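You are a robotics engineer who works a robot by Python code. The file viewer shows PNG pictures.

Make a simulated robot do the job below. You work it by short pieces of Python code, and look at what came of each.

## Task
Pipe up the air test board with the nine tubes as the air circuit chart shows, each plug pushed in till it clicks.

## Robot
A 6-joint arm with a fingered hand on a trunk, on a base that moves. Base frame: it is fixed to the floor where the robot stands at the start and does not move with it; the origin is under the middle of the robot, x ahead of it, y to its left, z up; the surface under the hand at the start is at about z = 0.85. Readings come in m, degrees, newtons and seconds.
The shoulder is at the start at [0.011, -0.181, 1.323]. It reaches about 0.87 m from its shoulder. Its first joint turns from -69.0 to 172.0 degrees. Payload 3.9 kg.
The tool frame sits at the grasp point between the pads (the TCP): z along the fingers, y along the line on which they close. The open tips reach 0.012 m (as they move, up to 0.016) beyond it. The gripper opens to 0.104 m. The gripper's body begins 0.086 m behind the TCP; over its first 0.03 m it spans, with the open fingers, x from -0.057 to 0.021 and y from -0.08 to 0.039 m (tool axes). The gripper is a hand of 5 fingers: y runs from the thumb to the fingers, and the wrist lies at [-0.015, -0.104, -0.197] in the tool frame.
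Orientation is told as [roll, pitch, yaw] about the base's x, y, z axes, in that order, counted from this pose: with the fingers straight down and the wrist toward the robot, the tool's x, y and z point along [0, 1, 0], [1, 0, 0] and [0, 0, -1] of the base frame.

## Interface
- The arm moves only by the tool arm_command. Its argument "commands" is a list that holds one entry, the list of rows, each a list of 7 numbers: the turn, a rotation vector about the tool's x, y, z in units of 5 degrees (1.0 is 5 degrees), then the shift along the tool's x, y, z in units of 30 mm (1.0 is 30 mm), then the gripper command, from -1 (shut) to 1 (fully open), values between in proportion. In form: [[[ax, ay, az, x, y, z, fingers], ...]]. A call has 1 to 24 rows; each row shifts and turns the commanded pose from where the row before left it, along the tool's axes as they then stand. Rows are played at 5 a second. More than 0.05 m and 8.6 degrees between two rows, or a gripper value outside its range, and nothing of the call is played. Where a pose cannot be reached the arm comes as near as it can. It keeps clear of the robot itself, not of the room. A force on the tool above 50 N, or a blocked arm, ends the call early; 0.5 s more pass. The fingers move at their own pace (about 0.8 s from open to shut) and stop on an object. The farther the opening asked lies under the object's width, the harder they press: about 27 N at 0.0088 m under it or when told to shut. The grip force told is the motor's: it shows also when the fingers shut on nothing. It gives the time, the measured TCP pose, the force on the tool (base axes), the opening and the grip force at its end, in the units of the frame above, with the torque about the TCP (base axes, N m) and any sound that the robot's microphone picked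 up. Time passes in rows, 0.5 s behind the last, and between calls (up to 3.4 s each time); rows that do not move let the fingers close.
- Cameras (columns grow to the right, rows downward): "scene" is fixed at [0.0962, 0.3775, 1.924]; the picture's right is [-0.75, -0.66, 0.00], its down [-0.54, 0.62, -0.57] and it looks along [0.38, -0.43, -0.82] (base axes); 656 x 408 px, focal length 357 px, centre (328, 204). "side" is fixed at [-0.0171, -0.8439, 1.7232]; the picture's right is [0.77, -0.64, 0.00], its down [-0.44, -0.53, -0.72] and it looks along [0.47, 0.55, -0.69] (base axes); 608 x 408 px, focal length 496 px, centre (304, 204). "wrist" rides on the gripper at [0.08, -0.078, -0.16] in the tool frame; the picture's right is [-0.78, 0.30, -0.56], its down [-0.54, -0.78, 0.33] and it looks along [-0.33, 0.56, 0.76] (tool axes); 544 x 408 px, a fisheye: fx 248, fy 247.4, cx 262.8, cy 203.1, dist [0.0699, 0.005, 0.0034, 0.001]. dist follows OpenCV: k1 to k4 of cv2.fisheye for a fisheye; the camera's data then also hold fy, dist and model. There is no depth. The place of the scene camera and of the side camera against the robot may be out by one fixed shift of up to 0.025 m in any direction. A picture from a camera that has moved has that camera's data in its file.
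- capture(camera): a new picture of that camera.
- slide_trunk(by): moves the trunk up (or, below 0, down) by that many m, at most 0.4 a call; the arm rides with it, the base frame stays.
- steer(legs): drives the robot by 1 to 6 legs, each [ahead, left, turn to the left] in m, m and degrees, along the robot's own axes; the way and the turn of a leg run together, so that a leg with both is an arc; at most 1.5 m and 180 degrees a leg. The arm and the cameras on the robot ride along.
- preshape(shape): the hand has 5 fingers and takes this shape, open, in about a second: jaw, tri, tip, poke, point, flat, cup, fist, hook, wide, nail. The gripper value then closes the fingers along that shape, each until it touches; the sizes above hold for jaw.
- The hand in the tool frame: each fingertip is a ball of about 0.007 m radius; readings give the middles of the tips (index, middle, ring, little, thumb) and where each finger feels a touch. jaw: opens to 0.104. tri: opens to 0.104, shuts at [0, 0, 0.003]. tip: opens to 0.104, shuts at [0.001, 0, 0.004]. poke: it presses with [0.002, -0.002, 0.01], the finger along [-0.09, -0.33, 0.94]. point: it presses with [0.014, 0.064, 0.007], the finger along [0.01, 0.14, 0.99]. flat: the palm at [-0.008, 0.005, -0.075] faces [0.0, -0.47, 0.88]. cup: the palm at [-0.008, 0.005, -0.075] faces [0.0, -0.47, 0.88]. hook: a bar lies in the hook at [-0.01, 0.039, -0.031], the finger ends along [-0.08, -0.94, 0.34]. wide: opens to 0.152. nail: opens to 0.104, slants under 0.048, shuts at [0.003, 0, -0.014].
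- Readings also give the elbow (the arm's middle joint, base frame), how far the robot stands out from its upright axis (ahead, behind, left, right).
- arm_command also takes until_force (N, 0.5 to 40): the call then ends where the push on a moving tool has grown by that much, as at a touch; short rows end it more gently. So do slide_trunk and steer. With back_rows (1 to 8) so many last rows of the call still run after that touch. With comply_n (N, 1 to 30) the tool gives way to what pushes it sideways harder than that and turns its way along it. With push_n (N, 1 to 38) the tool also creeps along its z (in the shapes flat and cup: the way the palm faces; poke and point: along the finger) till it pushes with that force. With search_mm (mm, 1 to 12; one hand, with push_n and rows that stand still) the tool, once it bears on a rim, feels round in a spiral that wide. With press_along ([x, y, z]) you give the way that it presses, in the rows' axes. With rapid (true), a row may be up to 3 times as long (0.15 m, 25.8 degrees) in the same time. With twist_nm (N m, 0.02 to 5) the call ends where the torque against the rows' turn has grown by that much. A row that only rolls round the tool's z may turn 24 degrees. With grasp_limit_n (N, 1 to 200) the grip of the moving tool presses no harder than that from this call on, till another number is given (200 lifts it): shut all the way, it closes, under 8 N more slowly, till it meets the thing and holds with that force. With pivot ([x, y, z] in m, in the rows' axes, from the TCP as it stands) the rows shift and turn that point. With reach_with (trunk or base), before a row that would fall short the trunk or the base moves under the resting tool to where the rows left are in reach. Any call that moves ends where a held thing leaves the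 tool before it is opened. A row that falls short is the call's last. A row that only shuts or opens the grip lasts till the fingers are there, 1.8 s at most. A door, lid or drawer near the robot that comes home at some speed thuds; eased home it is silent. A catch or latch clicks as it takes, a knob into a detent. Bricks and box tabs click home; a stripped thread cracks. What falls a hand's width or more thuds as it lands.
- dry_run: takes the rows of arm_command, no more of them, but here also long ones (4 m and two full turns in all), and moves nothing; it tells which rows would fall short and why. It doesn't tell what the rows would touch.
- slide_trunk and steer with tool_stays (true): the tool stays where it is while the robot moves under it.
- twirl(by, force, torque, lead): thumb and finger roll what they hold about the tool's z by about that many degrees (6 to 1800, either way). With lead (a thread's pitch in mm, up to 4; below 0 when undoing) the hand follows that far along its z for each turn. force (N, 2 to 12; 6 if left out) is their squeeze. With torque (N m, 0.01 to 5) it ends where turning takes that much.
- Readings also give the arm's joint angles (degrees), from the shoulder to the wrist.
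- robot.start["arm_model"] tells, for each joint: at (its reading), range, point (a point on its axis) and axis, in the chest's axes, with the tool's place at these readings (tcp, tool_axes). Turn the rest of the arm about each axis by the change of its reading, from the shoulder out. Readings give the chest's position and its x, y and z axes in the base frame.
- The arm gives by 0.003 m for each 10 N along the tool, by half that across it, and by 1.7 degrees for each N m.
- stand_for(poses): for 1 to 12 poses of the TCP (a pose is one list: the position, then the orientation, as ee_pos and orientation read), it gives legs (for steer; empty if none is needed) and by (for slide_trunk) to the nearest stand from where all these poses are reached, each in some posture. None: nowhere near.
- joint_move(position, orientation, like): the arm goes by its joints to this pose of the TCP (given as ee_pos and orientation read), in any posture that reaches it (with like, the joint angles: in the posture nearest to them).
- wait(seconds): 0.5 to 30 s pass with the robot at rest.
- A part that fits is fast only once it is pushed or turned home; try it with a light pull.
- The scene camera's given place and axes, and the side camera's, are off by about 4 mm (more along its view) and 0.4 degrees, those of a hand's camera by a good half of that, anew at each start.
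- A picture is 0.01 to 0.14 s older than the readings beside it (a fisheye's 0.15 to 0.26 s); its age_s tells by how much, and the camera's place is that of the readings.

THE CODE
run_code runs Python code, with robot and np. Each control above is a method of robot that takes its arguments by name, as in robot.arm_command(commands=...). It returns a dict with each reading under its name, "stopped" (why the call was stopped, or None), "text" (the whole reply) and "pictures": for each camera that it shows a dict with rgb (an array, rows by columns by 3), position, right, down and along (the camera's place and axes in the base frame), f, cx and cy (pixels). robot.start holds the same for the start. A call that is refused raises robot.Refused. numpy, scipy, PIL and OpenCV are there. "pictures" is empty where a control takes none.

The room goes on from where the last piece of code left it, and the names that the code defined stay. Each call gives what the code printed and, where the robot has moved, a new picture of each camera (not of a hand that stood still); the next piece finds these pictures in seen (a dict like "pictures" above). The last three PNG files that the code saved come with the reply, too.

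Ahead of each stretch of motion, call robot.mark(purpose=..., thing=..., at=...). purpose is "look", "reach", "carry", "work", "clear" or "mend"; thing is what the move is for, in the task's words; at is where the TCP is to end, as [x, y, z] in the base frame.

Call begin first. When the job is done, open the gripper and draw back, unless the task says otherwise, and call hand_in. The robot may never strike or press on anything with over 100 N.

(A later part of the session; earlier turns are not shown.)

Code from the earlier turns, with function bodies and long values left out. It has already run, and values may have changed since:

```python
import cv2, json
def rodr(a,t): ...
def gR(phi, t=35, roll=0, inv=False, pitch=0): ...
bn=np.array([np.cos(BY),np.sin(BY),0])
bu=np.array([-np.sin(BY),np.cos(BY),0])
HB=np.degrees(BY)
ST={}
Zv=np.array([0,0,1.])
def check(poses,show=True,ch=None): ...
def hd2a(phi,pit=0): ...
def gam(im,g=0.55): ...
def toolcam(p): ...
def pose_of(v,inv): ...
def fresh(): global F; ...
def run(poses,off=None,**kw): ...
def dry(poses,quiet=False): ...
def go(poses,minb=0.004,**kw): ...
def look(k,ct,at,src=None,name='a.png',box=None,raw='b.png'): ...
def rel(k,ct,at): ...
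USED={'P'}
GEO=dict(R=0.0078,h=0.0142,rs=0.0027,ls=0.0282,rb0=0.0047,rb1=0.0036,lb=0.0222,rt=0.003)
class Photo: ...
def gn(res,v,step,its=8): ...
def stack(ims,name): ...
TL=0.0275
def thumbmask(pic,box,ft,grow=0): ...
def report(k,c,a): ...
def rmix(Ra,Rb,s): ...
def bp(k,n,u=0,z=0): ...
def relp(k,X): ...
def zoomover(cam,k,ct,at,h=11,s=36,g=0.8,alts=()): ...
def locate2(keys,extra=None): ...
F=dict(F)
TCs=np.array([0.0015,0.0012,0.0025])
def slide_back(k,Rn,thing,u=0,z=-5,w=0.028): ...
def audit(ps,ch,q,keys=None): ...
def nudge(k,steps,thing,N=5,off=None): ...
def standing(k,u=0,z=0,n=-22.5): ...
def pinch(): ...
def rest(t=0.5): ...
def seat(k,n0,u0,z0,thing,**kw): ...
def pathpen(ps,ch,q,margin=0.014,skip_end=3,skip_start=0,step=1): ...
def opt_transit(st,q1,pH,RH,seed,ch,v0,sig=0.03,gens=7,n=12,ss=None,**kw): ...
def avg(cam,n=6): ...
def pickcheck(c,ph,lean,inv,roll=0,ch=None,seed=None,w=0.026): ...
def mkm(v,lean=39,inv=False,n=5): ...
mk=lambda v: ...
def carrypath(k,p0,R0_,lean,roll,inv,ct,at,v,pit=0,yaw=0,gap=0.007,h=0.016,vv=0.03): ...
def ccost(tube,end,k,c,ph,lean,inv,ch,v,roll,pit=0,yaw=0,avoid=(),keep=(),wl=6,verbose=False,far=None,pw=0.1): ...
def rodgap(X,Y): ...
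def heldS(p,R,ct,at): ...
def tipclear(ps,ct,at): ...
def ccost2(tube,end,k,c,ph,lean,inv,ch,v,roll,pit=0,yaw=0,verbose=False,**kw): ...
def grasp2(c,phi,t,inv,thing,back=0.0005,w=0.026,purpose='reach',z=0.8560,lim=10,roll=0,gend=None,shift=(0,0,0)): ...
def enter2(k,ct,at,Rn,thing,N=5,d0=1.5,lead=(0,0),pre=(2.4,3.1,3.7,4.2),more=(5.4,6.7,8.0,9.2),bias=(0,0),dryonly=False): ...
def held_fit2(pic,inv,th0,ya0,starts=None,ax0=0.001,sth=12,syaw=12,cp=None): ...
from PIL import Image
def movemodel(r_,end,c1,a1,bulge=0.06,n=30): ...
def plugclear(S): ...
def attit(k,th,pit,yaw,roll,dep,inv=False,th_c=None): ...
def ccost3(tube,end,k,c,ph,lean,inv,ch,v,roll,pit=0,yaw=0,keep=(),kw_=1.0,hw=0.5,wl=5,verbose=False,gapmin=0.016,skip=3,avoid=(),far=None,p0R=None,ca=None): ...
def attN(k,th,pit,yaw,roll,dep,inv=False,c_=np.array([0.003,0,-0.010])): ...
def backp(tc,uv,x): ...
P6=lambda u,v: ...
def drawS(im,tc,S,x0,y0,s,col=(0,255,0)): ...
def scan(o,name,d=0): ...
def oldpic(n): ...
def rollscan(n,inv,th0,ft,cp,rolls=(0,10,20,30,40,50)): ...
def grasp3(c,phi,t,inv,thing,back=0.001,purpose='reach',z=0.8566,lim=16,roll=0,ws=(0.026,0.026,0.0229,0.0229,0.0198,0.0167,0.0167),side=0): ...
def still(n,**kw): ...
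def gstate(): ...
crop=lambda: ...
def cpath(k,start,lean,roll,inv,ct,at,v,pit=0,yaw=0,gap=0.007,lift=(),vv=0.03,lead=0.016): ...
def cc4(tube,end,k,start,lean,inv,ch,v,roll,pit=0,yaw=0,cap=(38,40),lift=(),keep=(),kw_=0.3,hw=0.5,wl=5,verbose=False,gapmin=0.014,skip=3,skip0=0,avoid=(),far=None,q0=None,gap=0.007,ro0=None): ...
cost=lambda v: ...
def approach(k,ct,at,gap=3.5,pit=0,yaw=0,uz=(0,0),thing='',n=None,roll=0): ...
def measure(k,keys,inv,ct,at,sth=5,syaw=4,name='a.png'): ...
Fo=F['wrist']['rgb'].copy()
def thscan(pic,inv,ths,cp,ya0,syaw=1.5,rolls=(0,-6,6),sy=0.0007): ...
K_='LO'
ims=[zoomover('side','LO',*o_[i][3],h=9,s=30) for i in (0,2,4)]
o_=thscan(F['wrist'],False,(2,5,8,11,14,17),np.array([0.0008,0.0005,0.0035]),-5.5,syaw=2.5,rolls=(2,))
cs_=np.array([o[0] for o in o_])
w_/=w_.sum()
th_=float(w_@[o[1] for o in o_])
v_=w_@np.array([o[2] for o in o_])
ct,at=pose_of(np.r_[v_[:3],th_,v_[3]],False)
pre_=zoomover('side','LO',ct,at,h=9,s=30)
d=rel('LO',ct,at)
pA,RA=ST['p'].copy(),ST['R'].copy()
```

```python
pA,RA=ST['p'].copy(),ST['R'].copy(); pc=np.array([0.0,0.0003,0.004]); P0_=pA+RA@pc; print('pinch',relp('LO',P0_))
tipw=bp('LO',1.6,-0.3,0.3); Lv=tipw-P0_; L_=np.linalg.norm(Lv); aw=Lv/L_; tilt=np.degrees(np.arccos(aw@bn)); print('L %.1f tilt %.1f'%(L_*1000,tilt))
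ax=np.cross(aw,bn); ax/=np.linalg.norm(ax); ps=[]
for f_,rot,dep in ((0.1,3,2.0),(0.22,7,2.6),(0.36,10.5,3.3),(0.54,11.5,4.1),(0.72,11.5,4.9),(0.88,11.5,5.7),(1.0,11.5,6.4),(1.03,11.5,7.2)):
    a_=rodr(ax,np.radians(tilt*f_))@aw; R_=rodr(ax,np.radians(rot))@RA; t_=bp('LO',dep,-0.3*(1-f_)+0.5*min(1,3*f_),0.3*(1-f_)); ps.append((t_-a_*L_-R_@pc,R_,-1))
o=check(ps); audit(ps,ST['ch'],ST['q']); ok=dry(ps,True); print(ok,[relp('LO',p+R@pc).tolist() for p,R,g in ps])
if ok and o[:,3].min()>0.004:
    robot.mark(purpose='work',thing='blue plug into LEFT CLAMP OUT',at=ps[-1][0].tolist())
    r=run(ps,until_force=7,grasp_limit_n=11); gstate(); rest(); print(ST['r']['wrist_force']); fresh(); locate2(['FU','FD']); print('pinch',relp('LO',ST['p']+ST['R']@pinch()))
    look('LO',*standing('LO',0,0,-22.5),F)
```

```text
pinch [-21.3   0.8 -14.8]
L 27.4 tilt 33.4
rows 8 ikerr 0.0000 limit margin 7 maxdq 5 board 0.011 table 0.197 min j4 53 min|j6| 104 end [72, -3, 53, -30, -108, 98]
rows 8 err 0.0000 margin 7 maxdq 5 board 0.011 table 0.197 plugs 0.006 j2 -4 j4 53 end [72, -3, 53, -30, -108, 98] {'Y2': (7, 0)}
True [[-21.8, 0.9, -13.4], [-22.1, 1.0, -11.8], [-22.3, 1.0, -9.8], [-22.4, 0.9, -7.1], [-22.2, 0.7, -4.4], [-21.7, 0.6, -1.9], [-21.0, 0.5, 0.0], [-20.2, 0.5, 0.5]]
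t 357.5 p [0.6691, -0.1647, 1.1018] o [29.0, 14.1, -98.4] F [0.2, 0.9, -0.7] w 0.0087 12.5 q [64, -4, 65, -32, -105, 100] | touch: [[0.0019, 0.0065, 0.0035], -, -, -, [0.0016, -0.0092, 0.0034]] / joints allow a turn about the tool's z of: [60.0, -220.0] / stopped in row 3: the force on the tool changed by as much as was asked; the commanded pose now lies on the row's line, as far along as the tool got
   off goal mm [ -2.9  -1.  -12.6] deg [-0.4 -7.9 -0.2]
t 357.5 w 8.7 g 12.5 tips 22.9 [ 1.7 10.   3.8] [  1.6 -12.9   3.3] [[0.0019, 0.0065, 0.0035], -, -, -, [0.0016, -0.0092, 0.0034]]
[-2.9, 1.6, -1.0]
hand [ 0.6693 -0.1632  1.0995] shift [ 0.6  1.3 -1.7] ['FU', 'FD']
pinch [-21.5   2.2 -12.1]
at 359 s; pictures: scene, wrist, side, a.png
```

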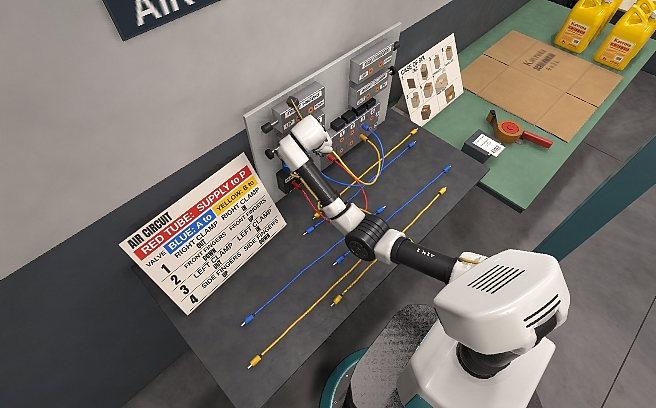

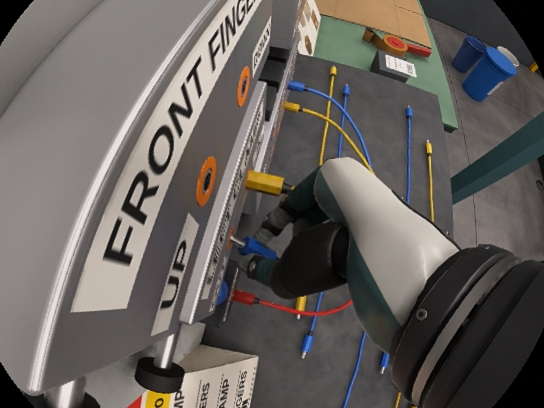

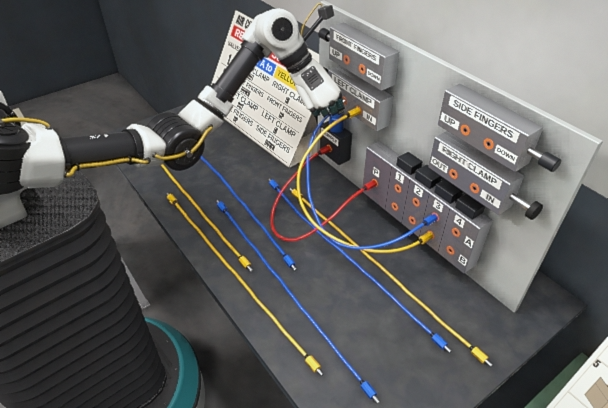

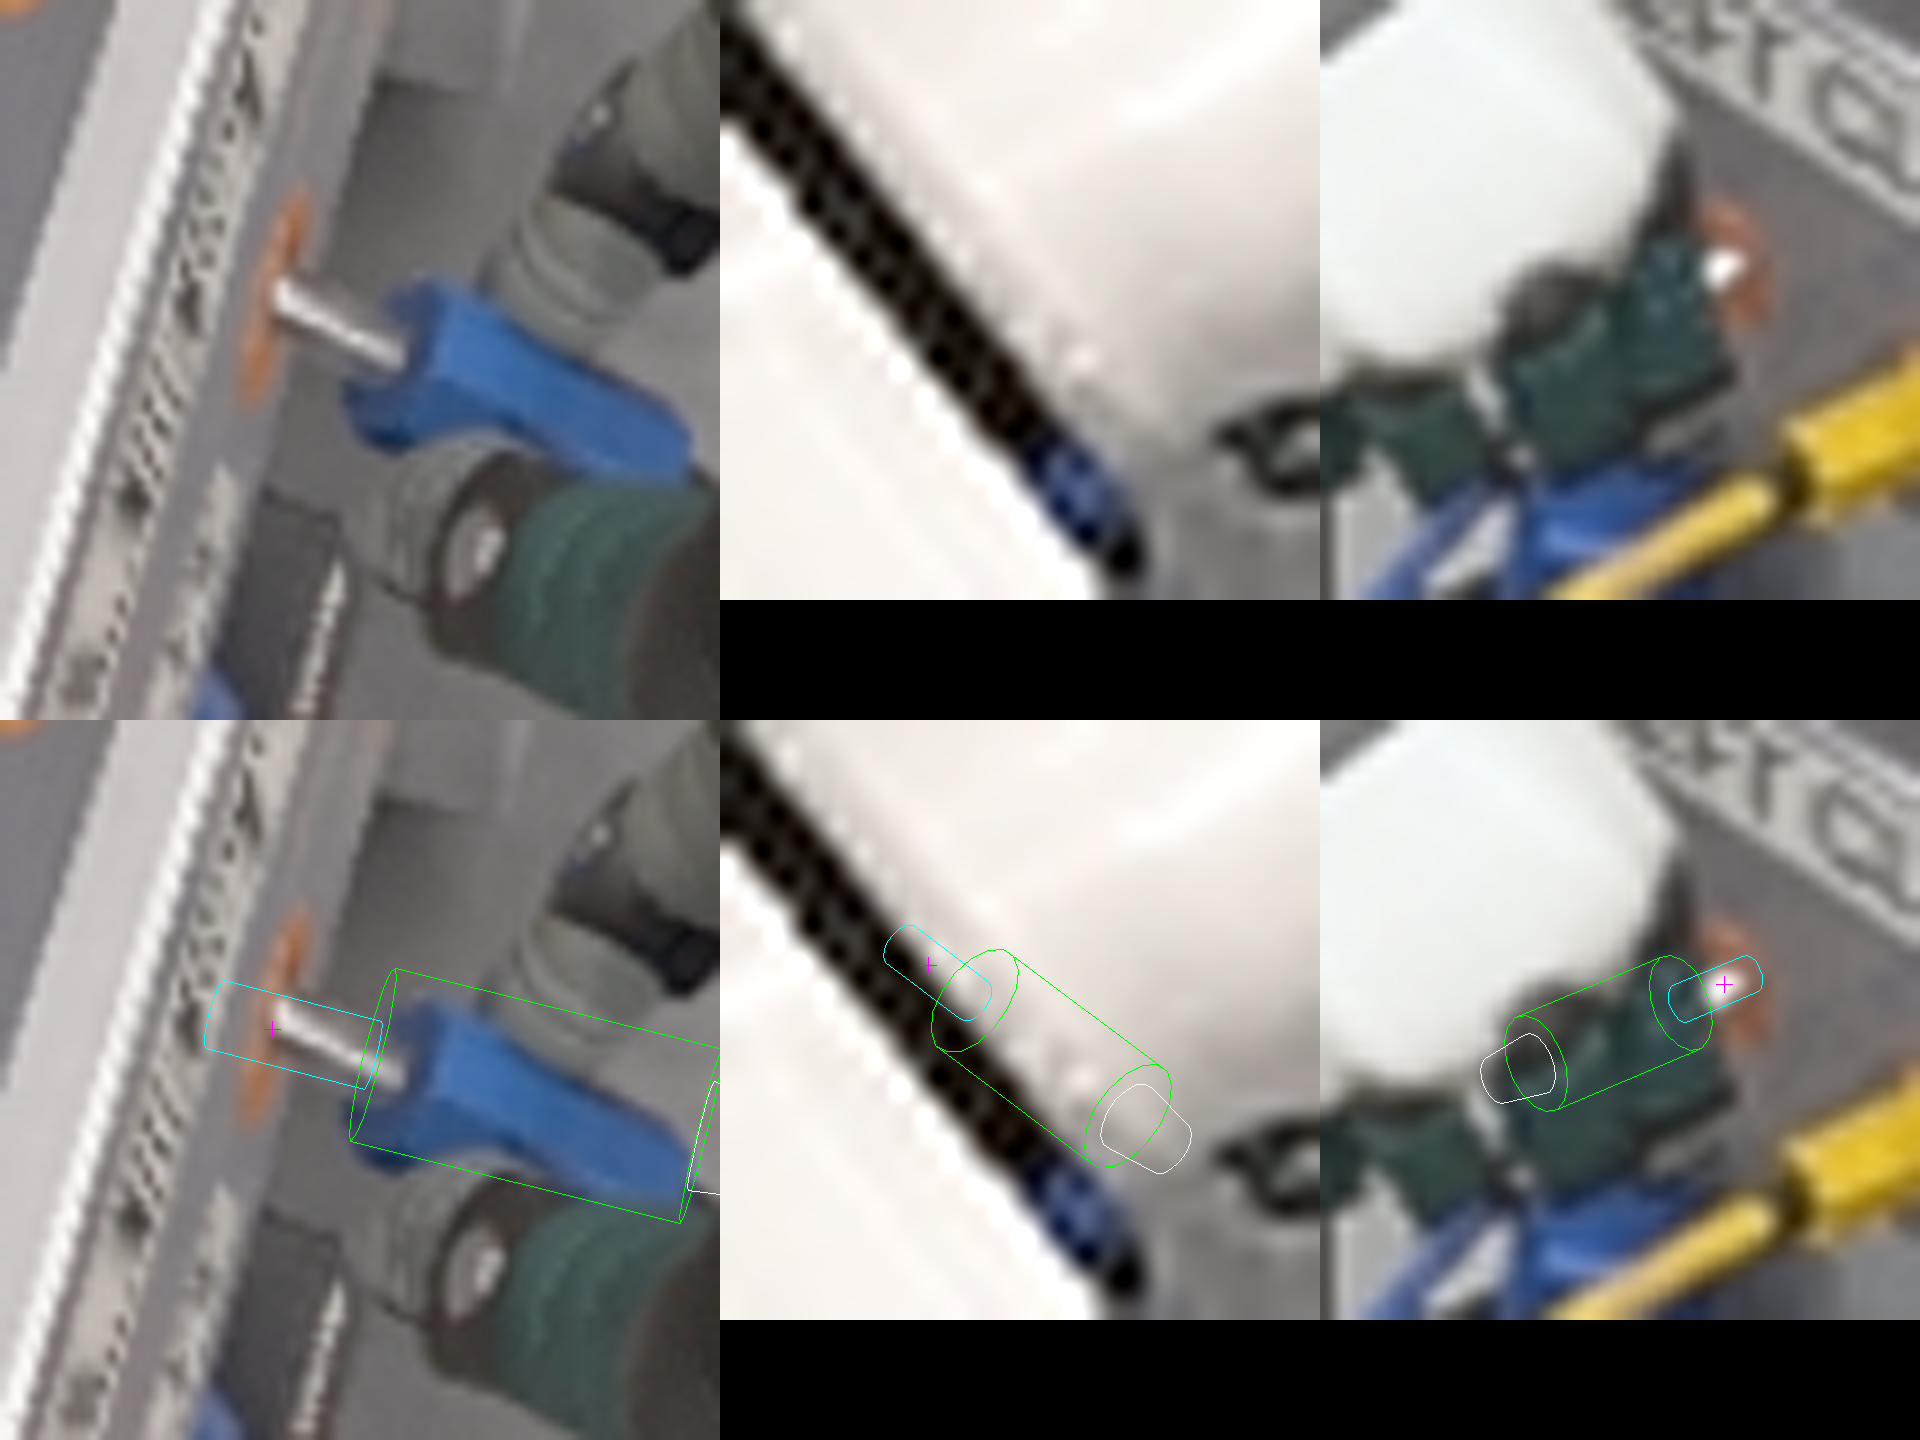

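```python
pA,RA=ST['p'].copy(),ST['R'].copy(); pc=np.array([0.0005,0.0003,0.0045]); P0_=pA+RA@pc; print('pinch',relp('LO',P0_))
tipw=bp('LO',1.9,-0.3,0.3); Lv=tipw-P0_; L_=np.linalg.norm(Lv); aw=Lv/L_; tilt=np.degrees(np.arccos(aw@bn)); print('L %.1f tilt %.1f'%(L_*1000,tilt))
ax=np.cross(aw,bn); ax/=np.linalg.norm(ax); ps=[]
for f_,rot,dep in ((0.12,3,2.2),(0.28,6,2.8),(0.48,7,3.5),(0.68,7,4.3),(0.86,7,5.1),(1.0,7,5.8),(1.05,7,6.6)):
    a_=rodr(ax,np.radians(tilt*f_))@aw; R_=rodr(ax,np.radians(rot))@RA; t_=bp('LO',dep,-0.3*(1-f_)+0.5*min(1,3*f_),0.3*(1-f_)); ps.append((t_-a_*L_-R_@pc,R_,-1))
o=check(ps); ok=dry(ps,True); print(ok,[relp('LO',p+R@pc).tolist() for p,R,g in ps])
if ok and o[:,3].min()>0.004:
    r=run(ps,until_force=16); gstate(); rest(); gstate(); print(ST['r']['wrist_force']); fresh(); locate2(['FU','FD']); print('pinch',relp('LO',ST['p']+ST['R']@pinch()))
    look('LO',*standing('LO',0,0,-22.5),F)
```

```text
pinch [-21.9   0.8 -14.4]
L 27.9 tilt 31.7
rows 7 ikerr 0.0000 limit margin 7 maxdq 4 board 0.012 table 0.210 min j4 55 min|j6| 106 end [71, -3, 55, -30, -108, 98]
True [[-22.5, 0.9, -12.8], [-22.9, 1.0, -10.6], [-23.3, 0.9, -7.8], [-23.2, 0.8, -4.8], [-22.8, 0.6, -2.1], [-22.1, 0.5, 0.0], [-21.3, 0.5, 0.8]]
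t 360.6 p [0.6676, -0.1664, 1.1163] o [21.8, 13.6, -99.6] F [-2.9, 0.2, -1.6] w 0.0088 11.4 q [71, -3, 56, -31, -108, 98] | touch: [[0.0011, 0.0068, 0.0043], -, -, -, [0.0007, -0.0076, 0.0027]] / joints allow a turn about the tool's z of: [30.0, -200.0]
   off goal mm [-2.6 -2.7  1.4] deg [ 0.2  0.  -0. ]
t 360.6 w 8.8 g 11.4 tips 22.8 [ 0.7 10.7  3.7] [  1.3 -12.1   2.9] [[0.0011, 0.0068, 0.0043], -, -, -, [0.0007, -0.0076, 0.0027]]
t 361.2 w 8.8 g 10.8 tips 22.8 [ 0.7 10.7  3.7] [  1.3 -12.1   2.9] [[0.0017, 0.0067, 0.0034], -, -, -, [0.0016, -0.008, 0.003]]
[-2.4, -0.2, -2.2]
hand [ 0.6688 -0.1654  1.1136] shift [ 0.7  1.2 -2.1] ['FU', 'FD']
pinch [-22.5  -0.7   1. ]
at 361 s; pictures: scene, wrist, side, a.png
```

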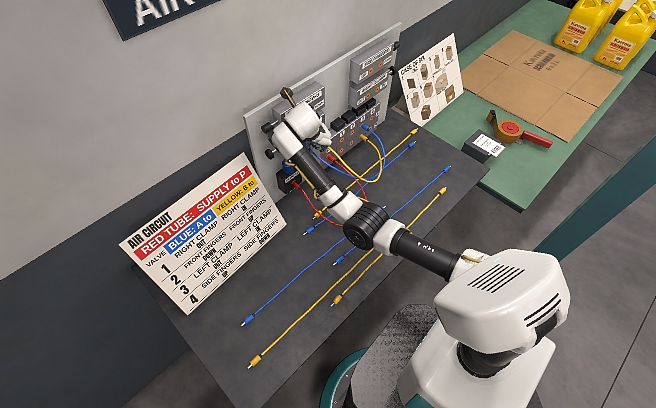

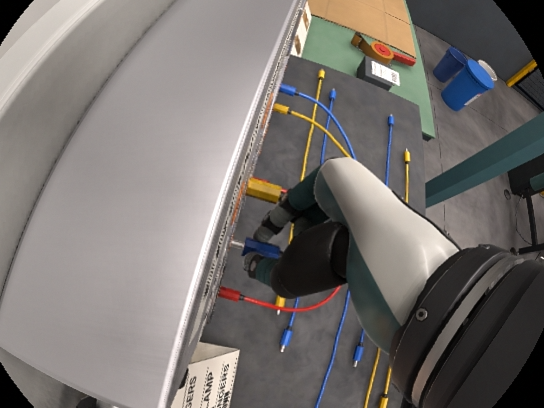

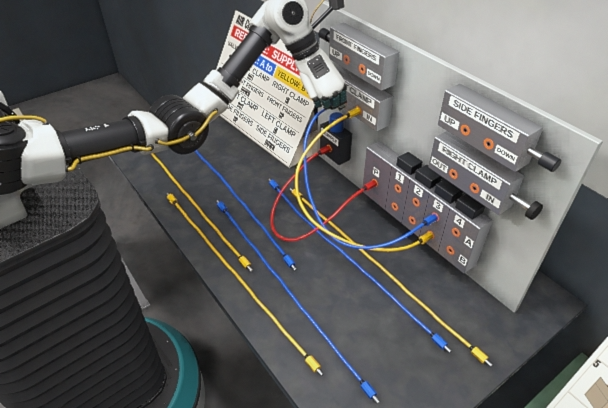

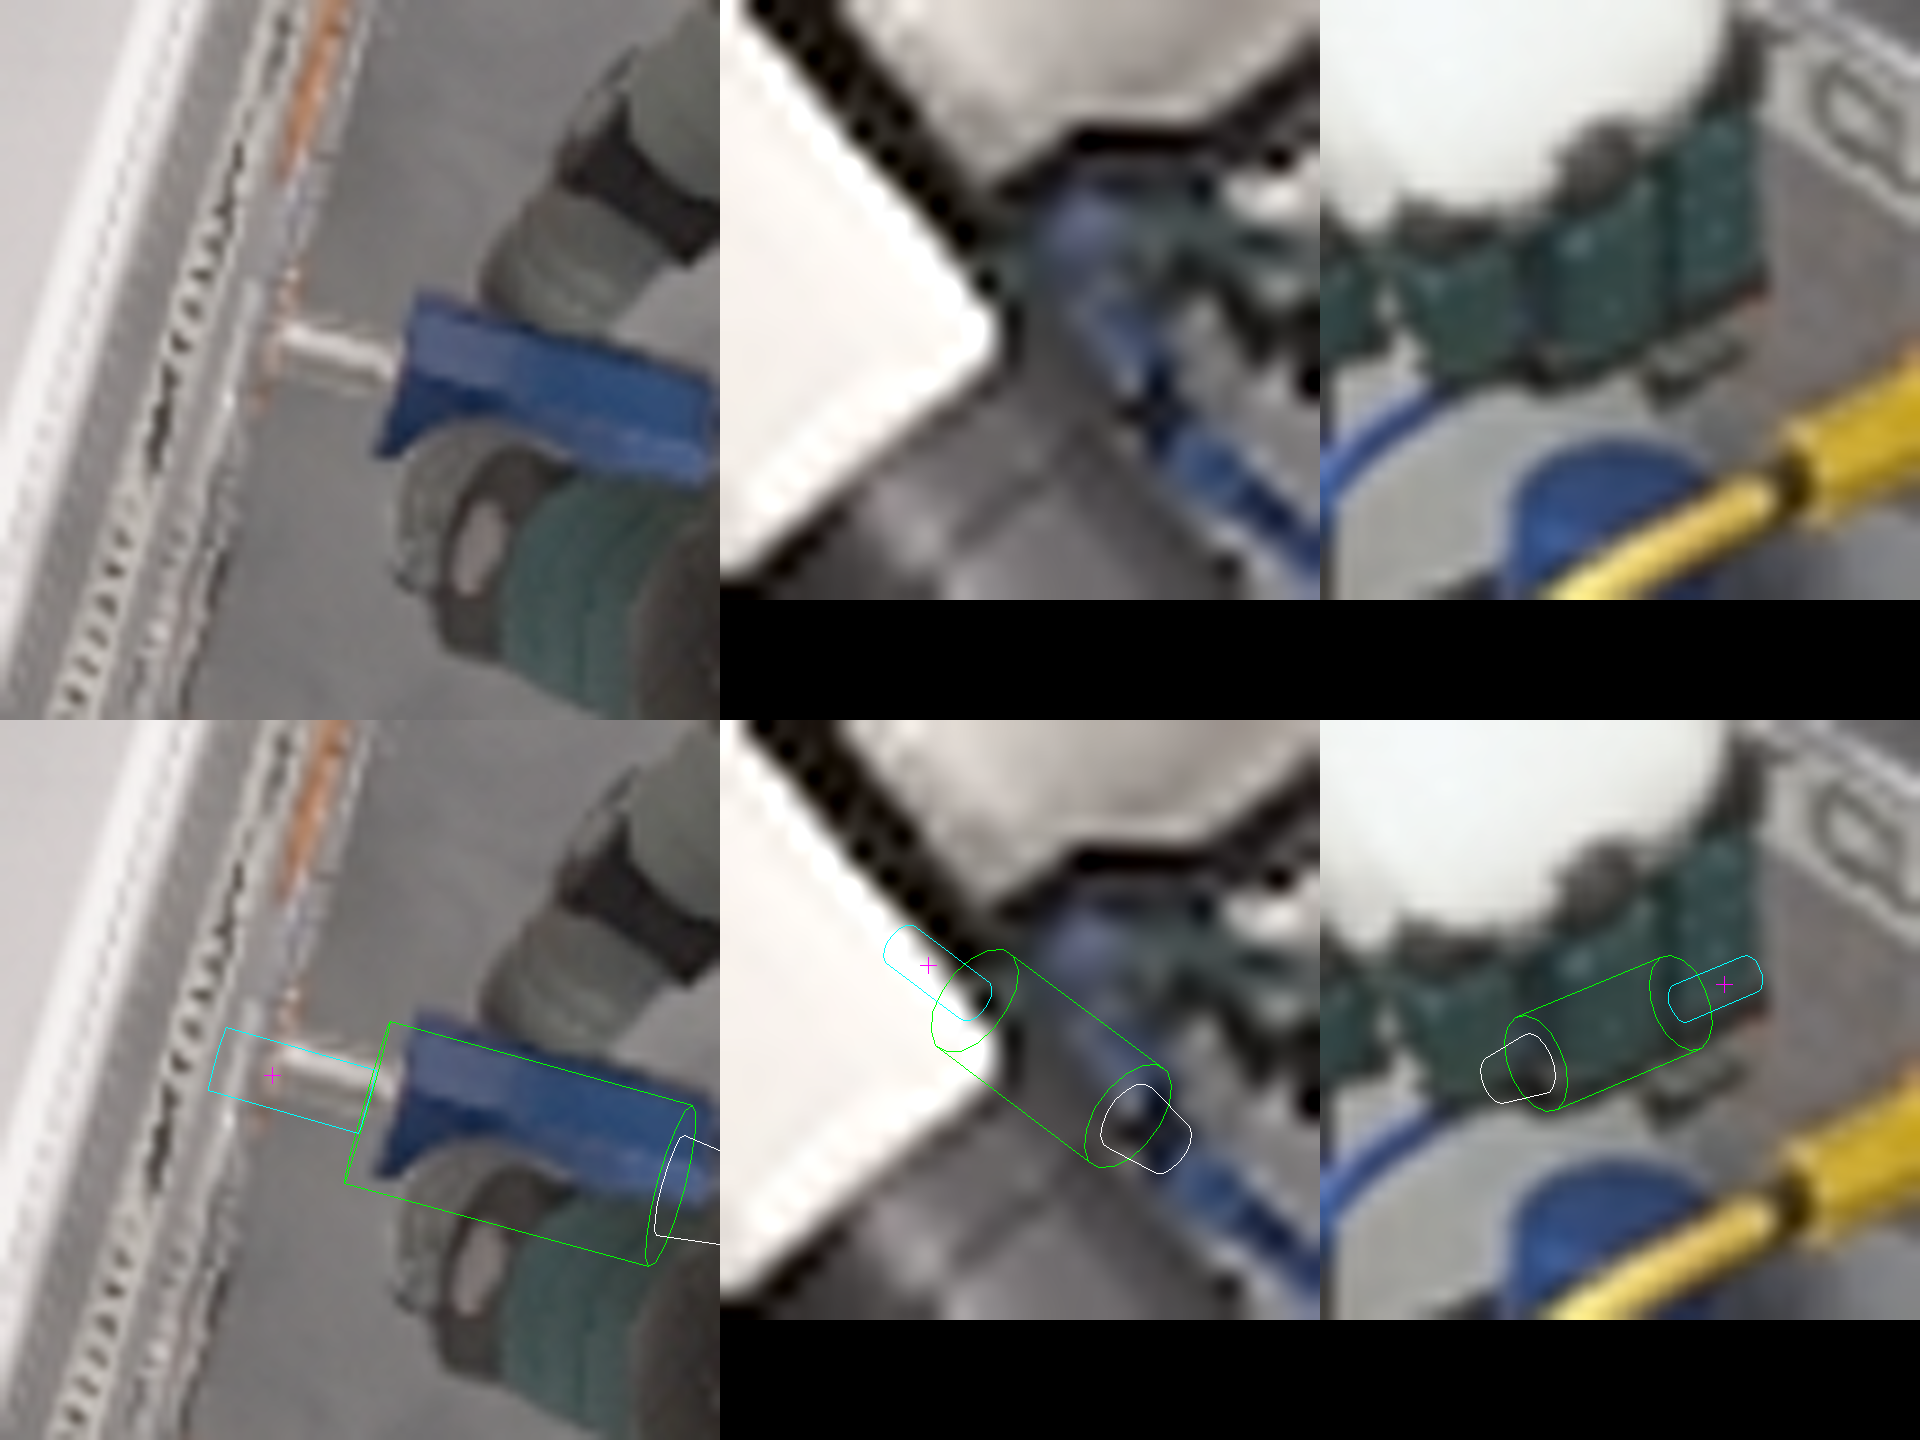

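```python
r=nudge('LO',[(1.2,0.3,0.2),(2.5,0.6,0.2),(3.8,0.6,0.0),(5.0,0.6,-0.2)],'blue plug into LEFT CLAMP OUT',N=5); gstate(); rest(); gstate(); print(ST['r']['wrist_force']); fresh(); locate2([]); print('pinch',relp('LO',ST['p']+ST['R']@pinch()))
look('LO',*standing('LO',0,0,-22.5),F)
```

```text
t 362.4 p [0.6741, -0.1655, 1.1165] o [21.7, 13.6, -99.6] F [-4.1, -1.3, -3.3] w 0.0088 11.2 q [73, -3, 53, -30, -108, 98] | touch: [[0.0007, 0.0081, 0.0053], -, -, -, [-0.0004, -0.0062, 0.0032]] / joints allow a turn about the tool's z of: [30.0, -190.0]
   off goal mm [ 0.2 -0.4  3.1] deg [0.1 0.1 0.1]
moved [5.3 0.2 2.9]
t 362.4 w 8.8 g 11.2 tips 24.1 [ 0.3 11.8  3.7] [ -0.6 -12.3   2.8] [[0.0007, 0.0081, 0.0053], -, -, -, [-0.0004, -0.0062, 0.0032]]
t 363.1 w 8.8 g 10.8 tips 24.1 [ 0.3 11.8  3.7] [ -0.6 -12.3   2.8] [[0.001, 0.0084, 0.0038], -, -, -, [0.0001, -0.0071, 0.0028]]
[-4.8, -2.1, -3.3]
hand [ 0.6735 -0.1657  1.1165] shift [0. 0. 0.] []
pinch [-18.9  -0.9   3.3]
at 363 s; pictures: scene, wrist, side, a.png
```

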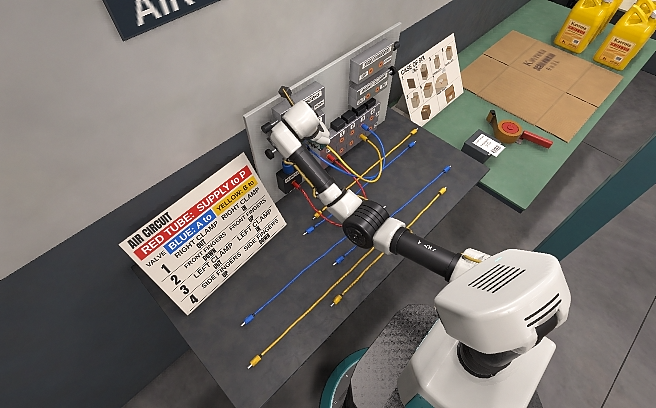

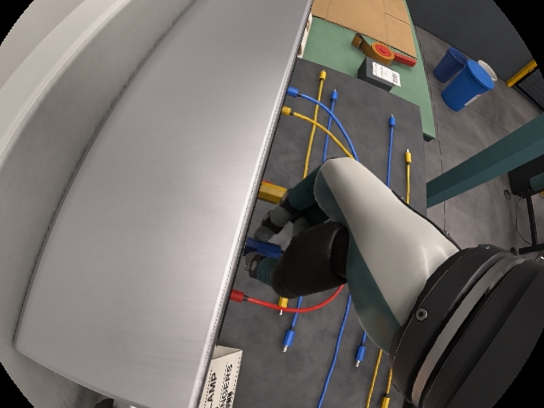

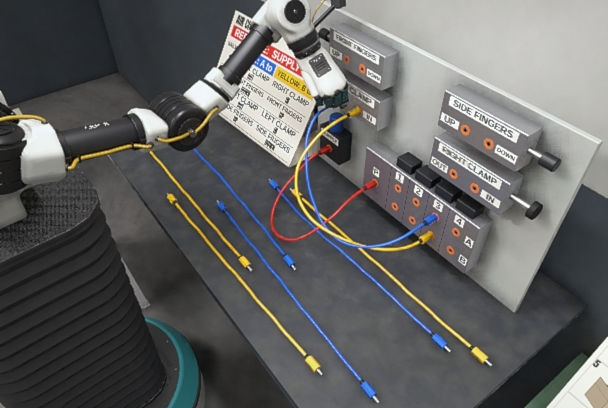

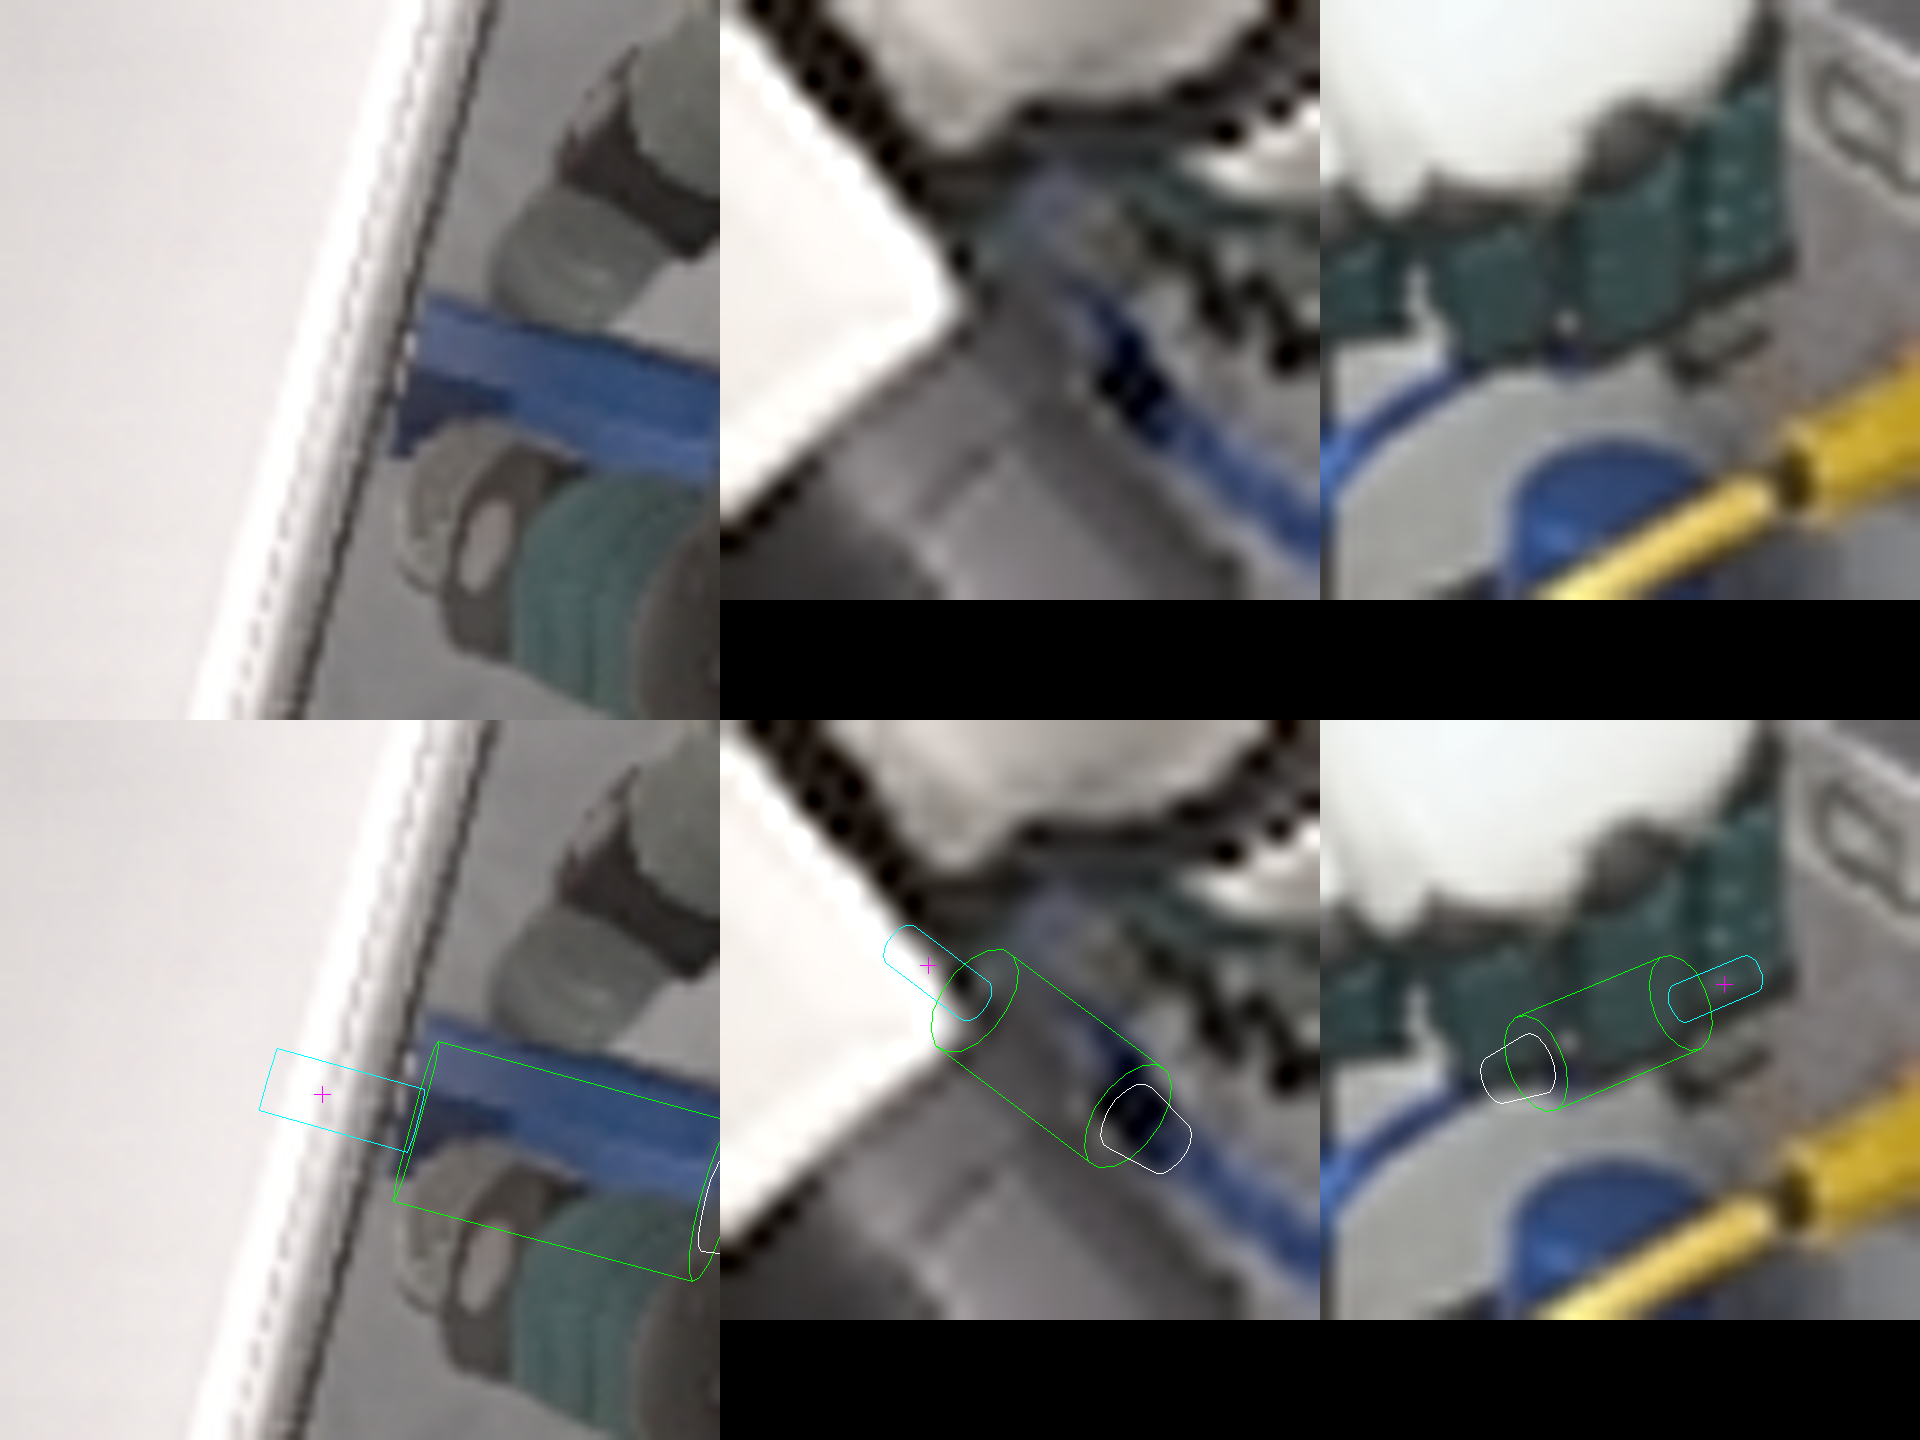

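```python
ST['p']=ST['p']+np.array([0.0007,0.0012,-0.0021])
r=slide_back('LO',gR(HB,36,9),'blue plug in LEFT CLAMP OUT: fingers behind its body',u=0,z=-4,w=0.025)
rest(); fresh(); locate2(['FU','FD']); print('pinch',relp('LO',ST['p']+ST['R']@TCs),ST['r']['wrist_force'])
look('LO',*standing('LO',0,-2,-22.0),F,box=(190,200,280,290) if False else None)
```

```text
rows 5 ikerr 0.0000 limit margin 8 maxdq 11 board 0.015 table 0.157 min j4 52 min|j6| 101 end [56, -6, 80, -37, -101, 94]
t 365.6 p [0.6421, -0.1633, 1.1086] o [36.0, 8.9, -93.5] F [-0.7, 0.6, 0.2] w 0.0247 0.1 q [56, -6, 81, -38, -102, 93] | joints allow a turn about the tool's z of: [20.0, -210.0]
   off goal mm [-3.1 -2.2  1.1] deg [-0.1  0.   0.2]
hand [ 0.6424 -0.1606  1.1071] shift [ 0.   1.8 -1.5] ['FU', 'FD']
pinch [-48.8   0.3  -4.4] [0.0, -0.3, 0.5]
at 366 s; pictures: scene, wrist, side, a.png
```

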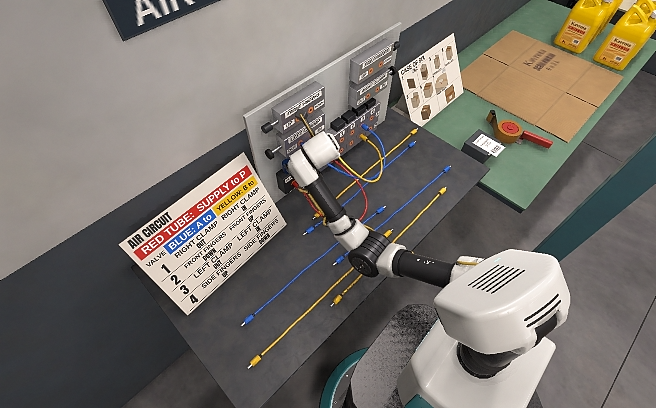

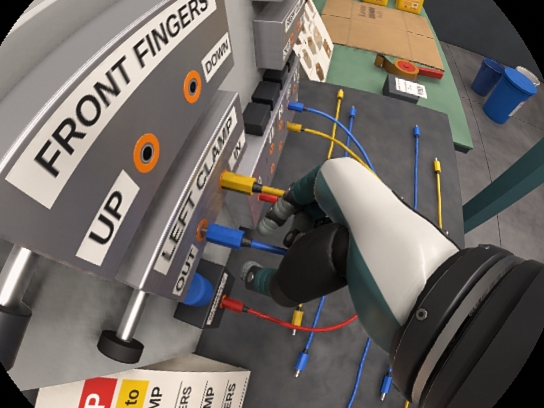

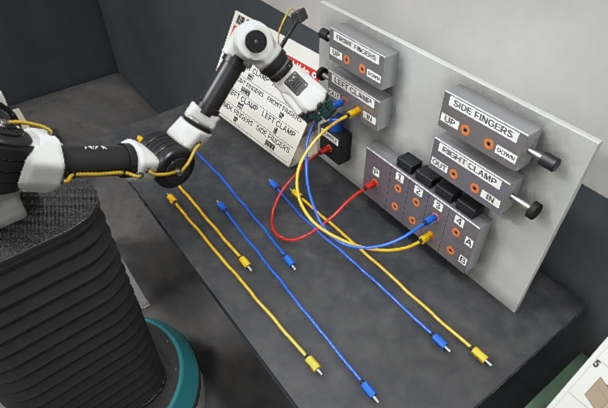

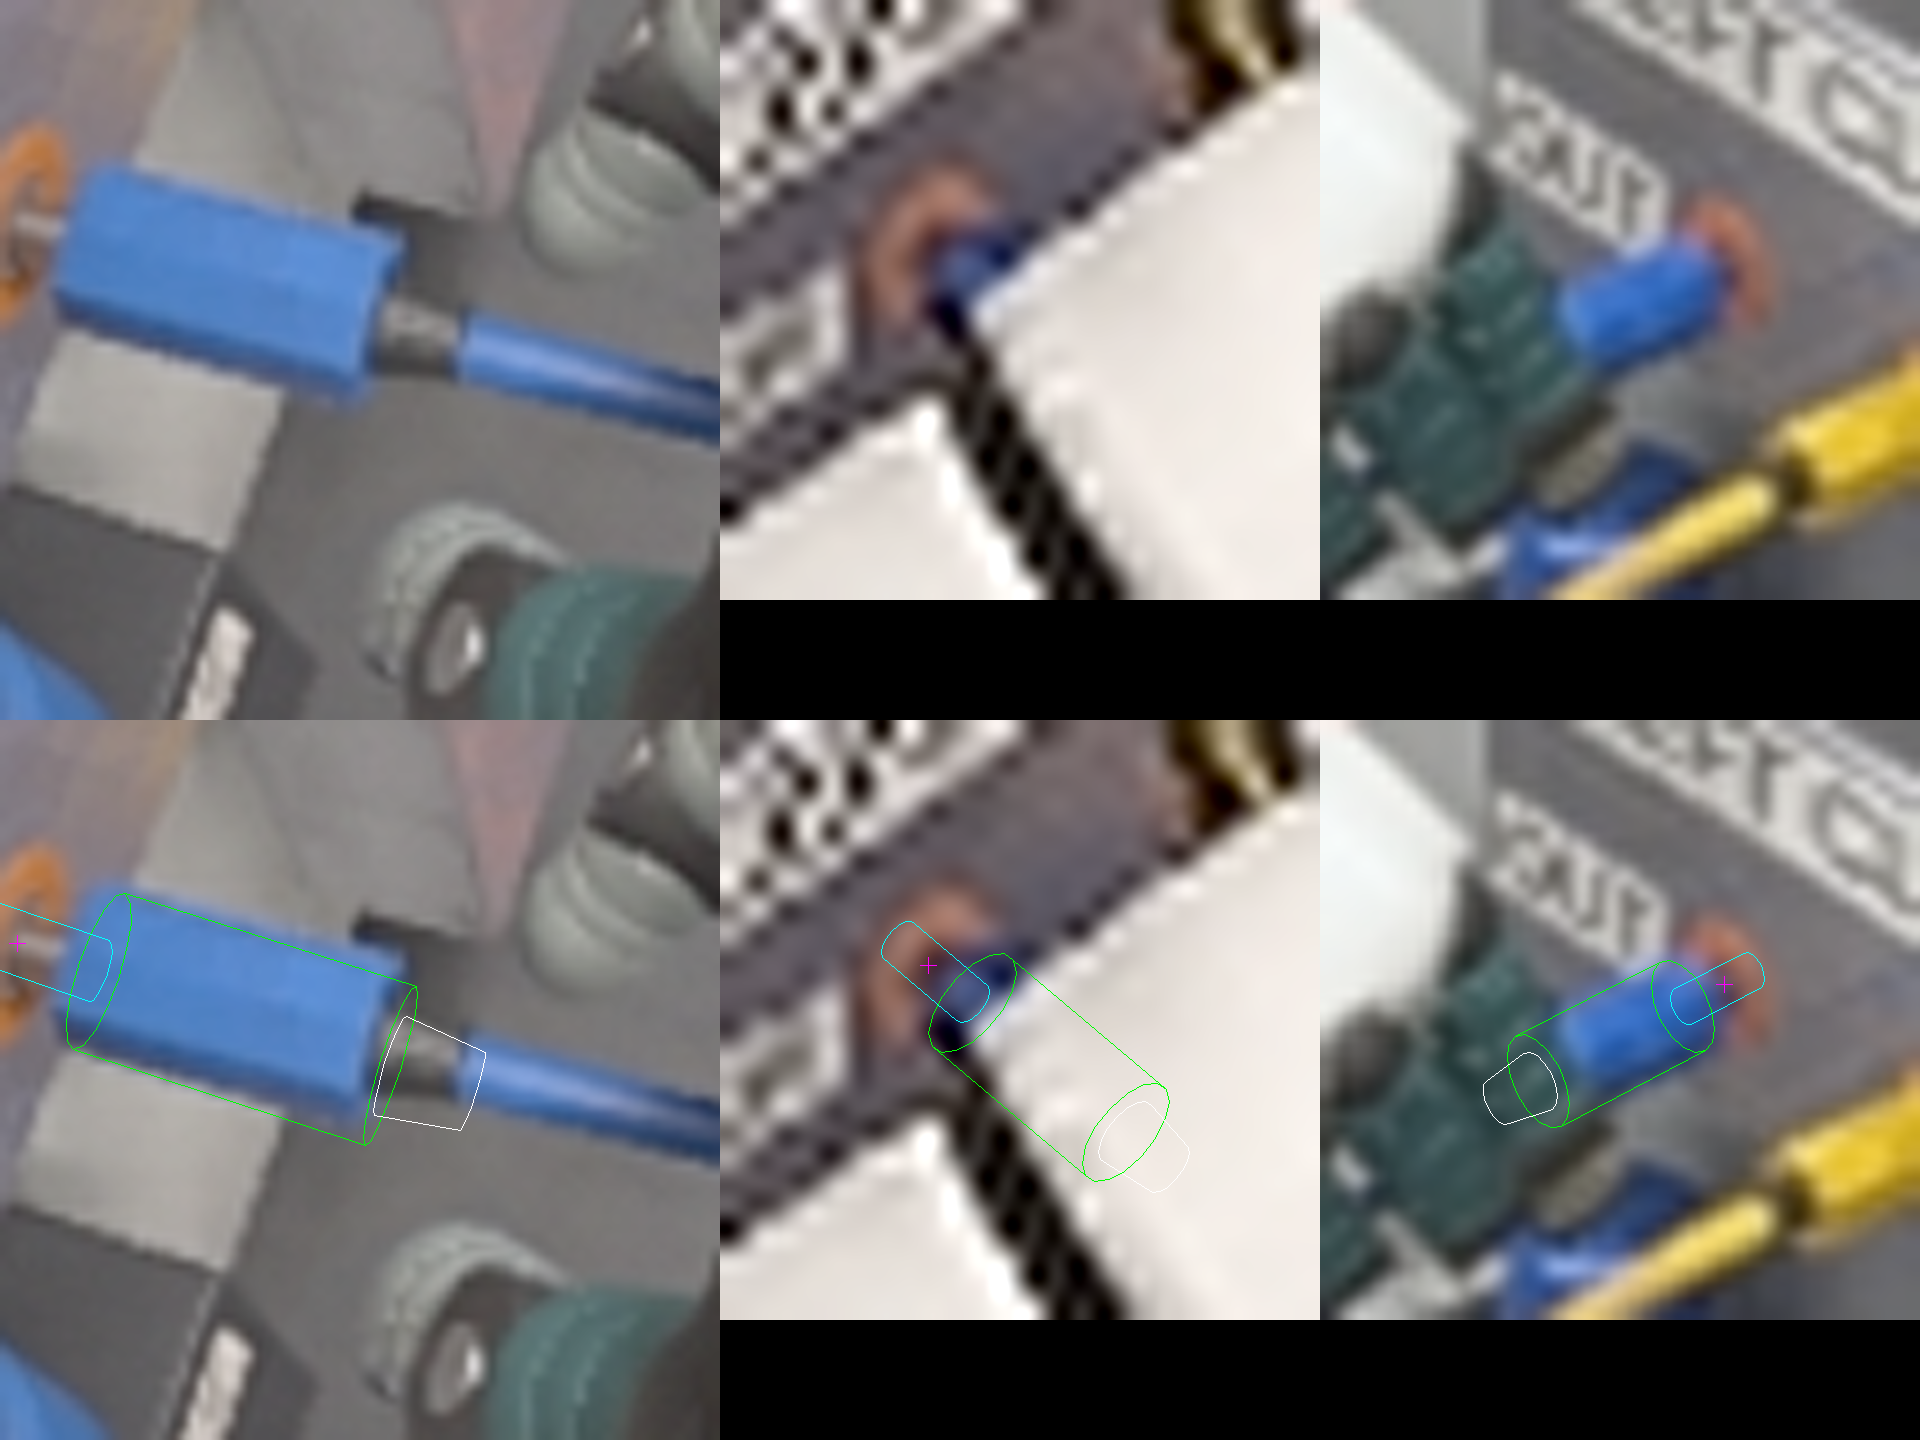

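```python
ok=seat('LO',-34.5,-1.0,-1.7,'blue plug in LEFT CLAMP OUT'); print(ok,USED)
rest(); fresh(); locate2(['FU','FD']); look('LO',*standing('LO',0,0,-14.2),F)
```

```text
rows 3 ikerr 0.0000 limit margin 14 maxdq 1 board 0.044 table 0.157 min j4 79 min|j6| 101 end [56, -5, 79, -37, -101, 94]
t 367.1 p [0.6478, -0.1652, 1.1091] o [36.0, 8.9, -93.5] F [-0.6, 0.6, 0.1] w 0.0038 2.8 q [57, -6, 79, -38, -101, 94] | touch: [[0.0021, 0.0041, 0.0039], -, -, -, [0.0019, -0.0041, 0.0032]] / joints allow a turn about the tool's z of: [30.0, -210.0]
   off goal mm [-0.5 -2.8  0.7] deg [ 0.1  0.  -0. ]
tips [0.0015, 0.0102, 0.0041] [0.0002, -0.0106, 0.0029] pinch [-42.7   0.5  -4.1] touch [[0.0021, 0.0041, 0.0039], -, -, -, [0.0019, -0.0041, 0.0032]]
rows 8 ikerr 0.0000 limit margin 14 maxdq 1 board 0.028 table 0.161 min j4 75 min|j6| 99 end [59, -5, 75, -36, -99, 95]
t 368.9 p [0.658, -0.1664, 1.1117] o [35.6, 8.8, -93.8] F [-16.9, 0.3, -1.3] w 0.0006 12.3 q [59, -5, 75, -37, -100, 95] | touch: [[0.0034, 0.0052, 0.0039], -, -, -, [-0.0034, -0.0029, 0.0011]] / joints allow a turn about the tool's z of: [40.0, -220.0] / heard: snap
   off goal mm [-6.1 -3.5  1.3] deg [-0.   0.4 -0.3]
[0.0012, 0.0045, 0.0041] [-0.0054, -0.0068, 0.002] pinch [-35.5  -1.8  -2. ]
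t 370.0 p [0.6544, -0.1625, 1.1098] o [36.1, 8.9, -93.4] F [7.5, -2.1, 0.0] w 0.0002 11.7 q [57, -6, 78, -38, -101, 94] | touch: [[0.0025, 0.0028, 0.003], -, -, -, [0.0008, -0.0037, 0.0027]] / joints allow a turn about the tool's z of: [30.0, -210.0]
   off goal mm [11.4  3.2 -1.5] deg [ 0.1 -0.5  0.3]
pull N 7.6 [-38.2   2.2  -3.1]
True {'P', 'B3', 'LI', 'A3', 'LO', 'S'}
hand [ 0.6532 -0.1618  1.1086] shift [ 0.7  2.2 -0.5] ['FU', 'FD']
at 371 s; hardest force stop 84 N; pictures: scene, wrist, side, a.png
```

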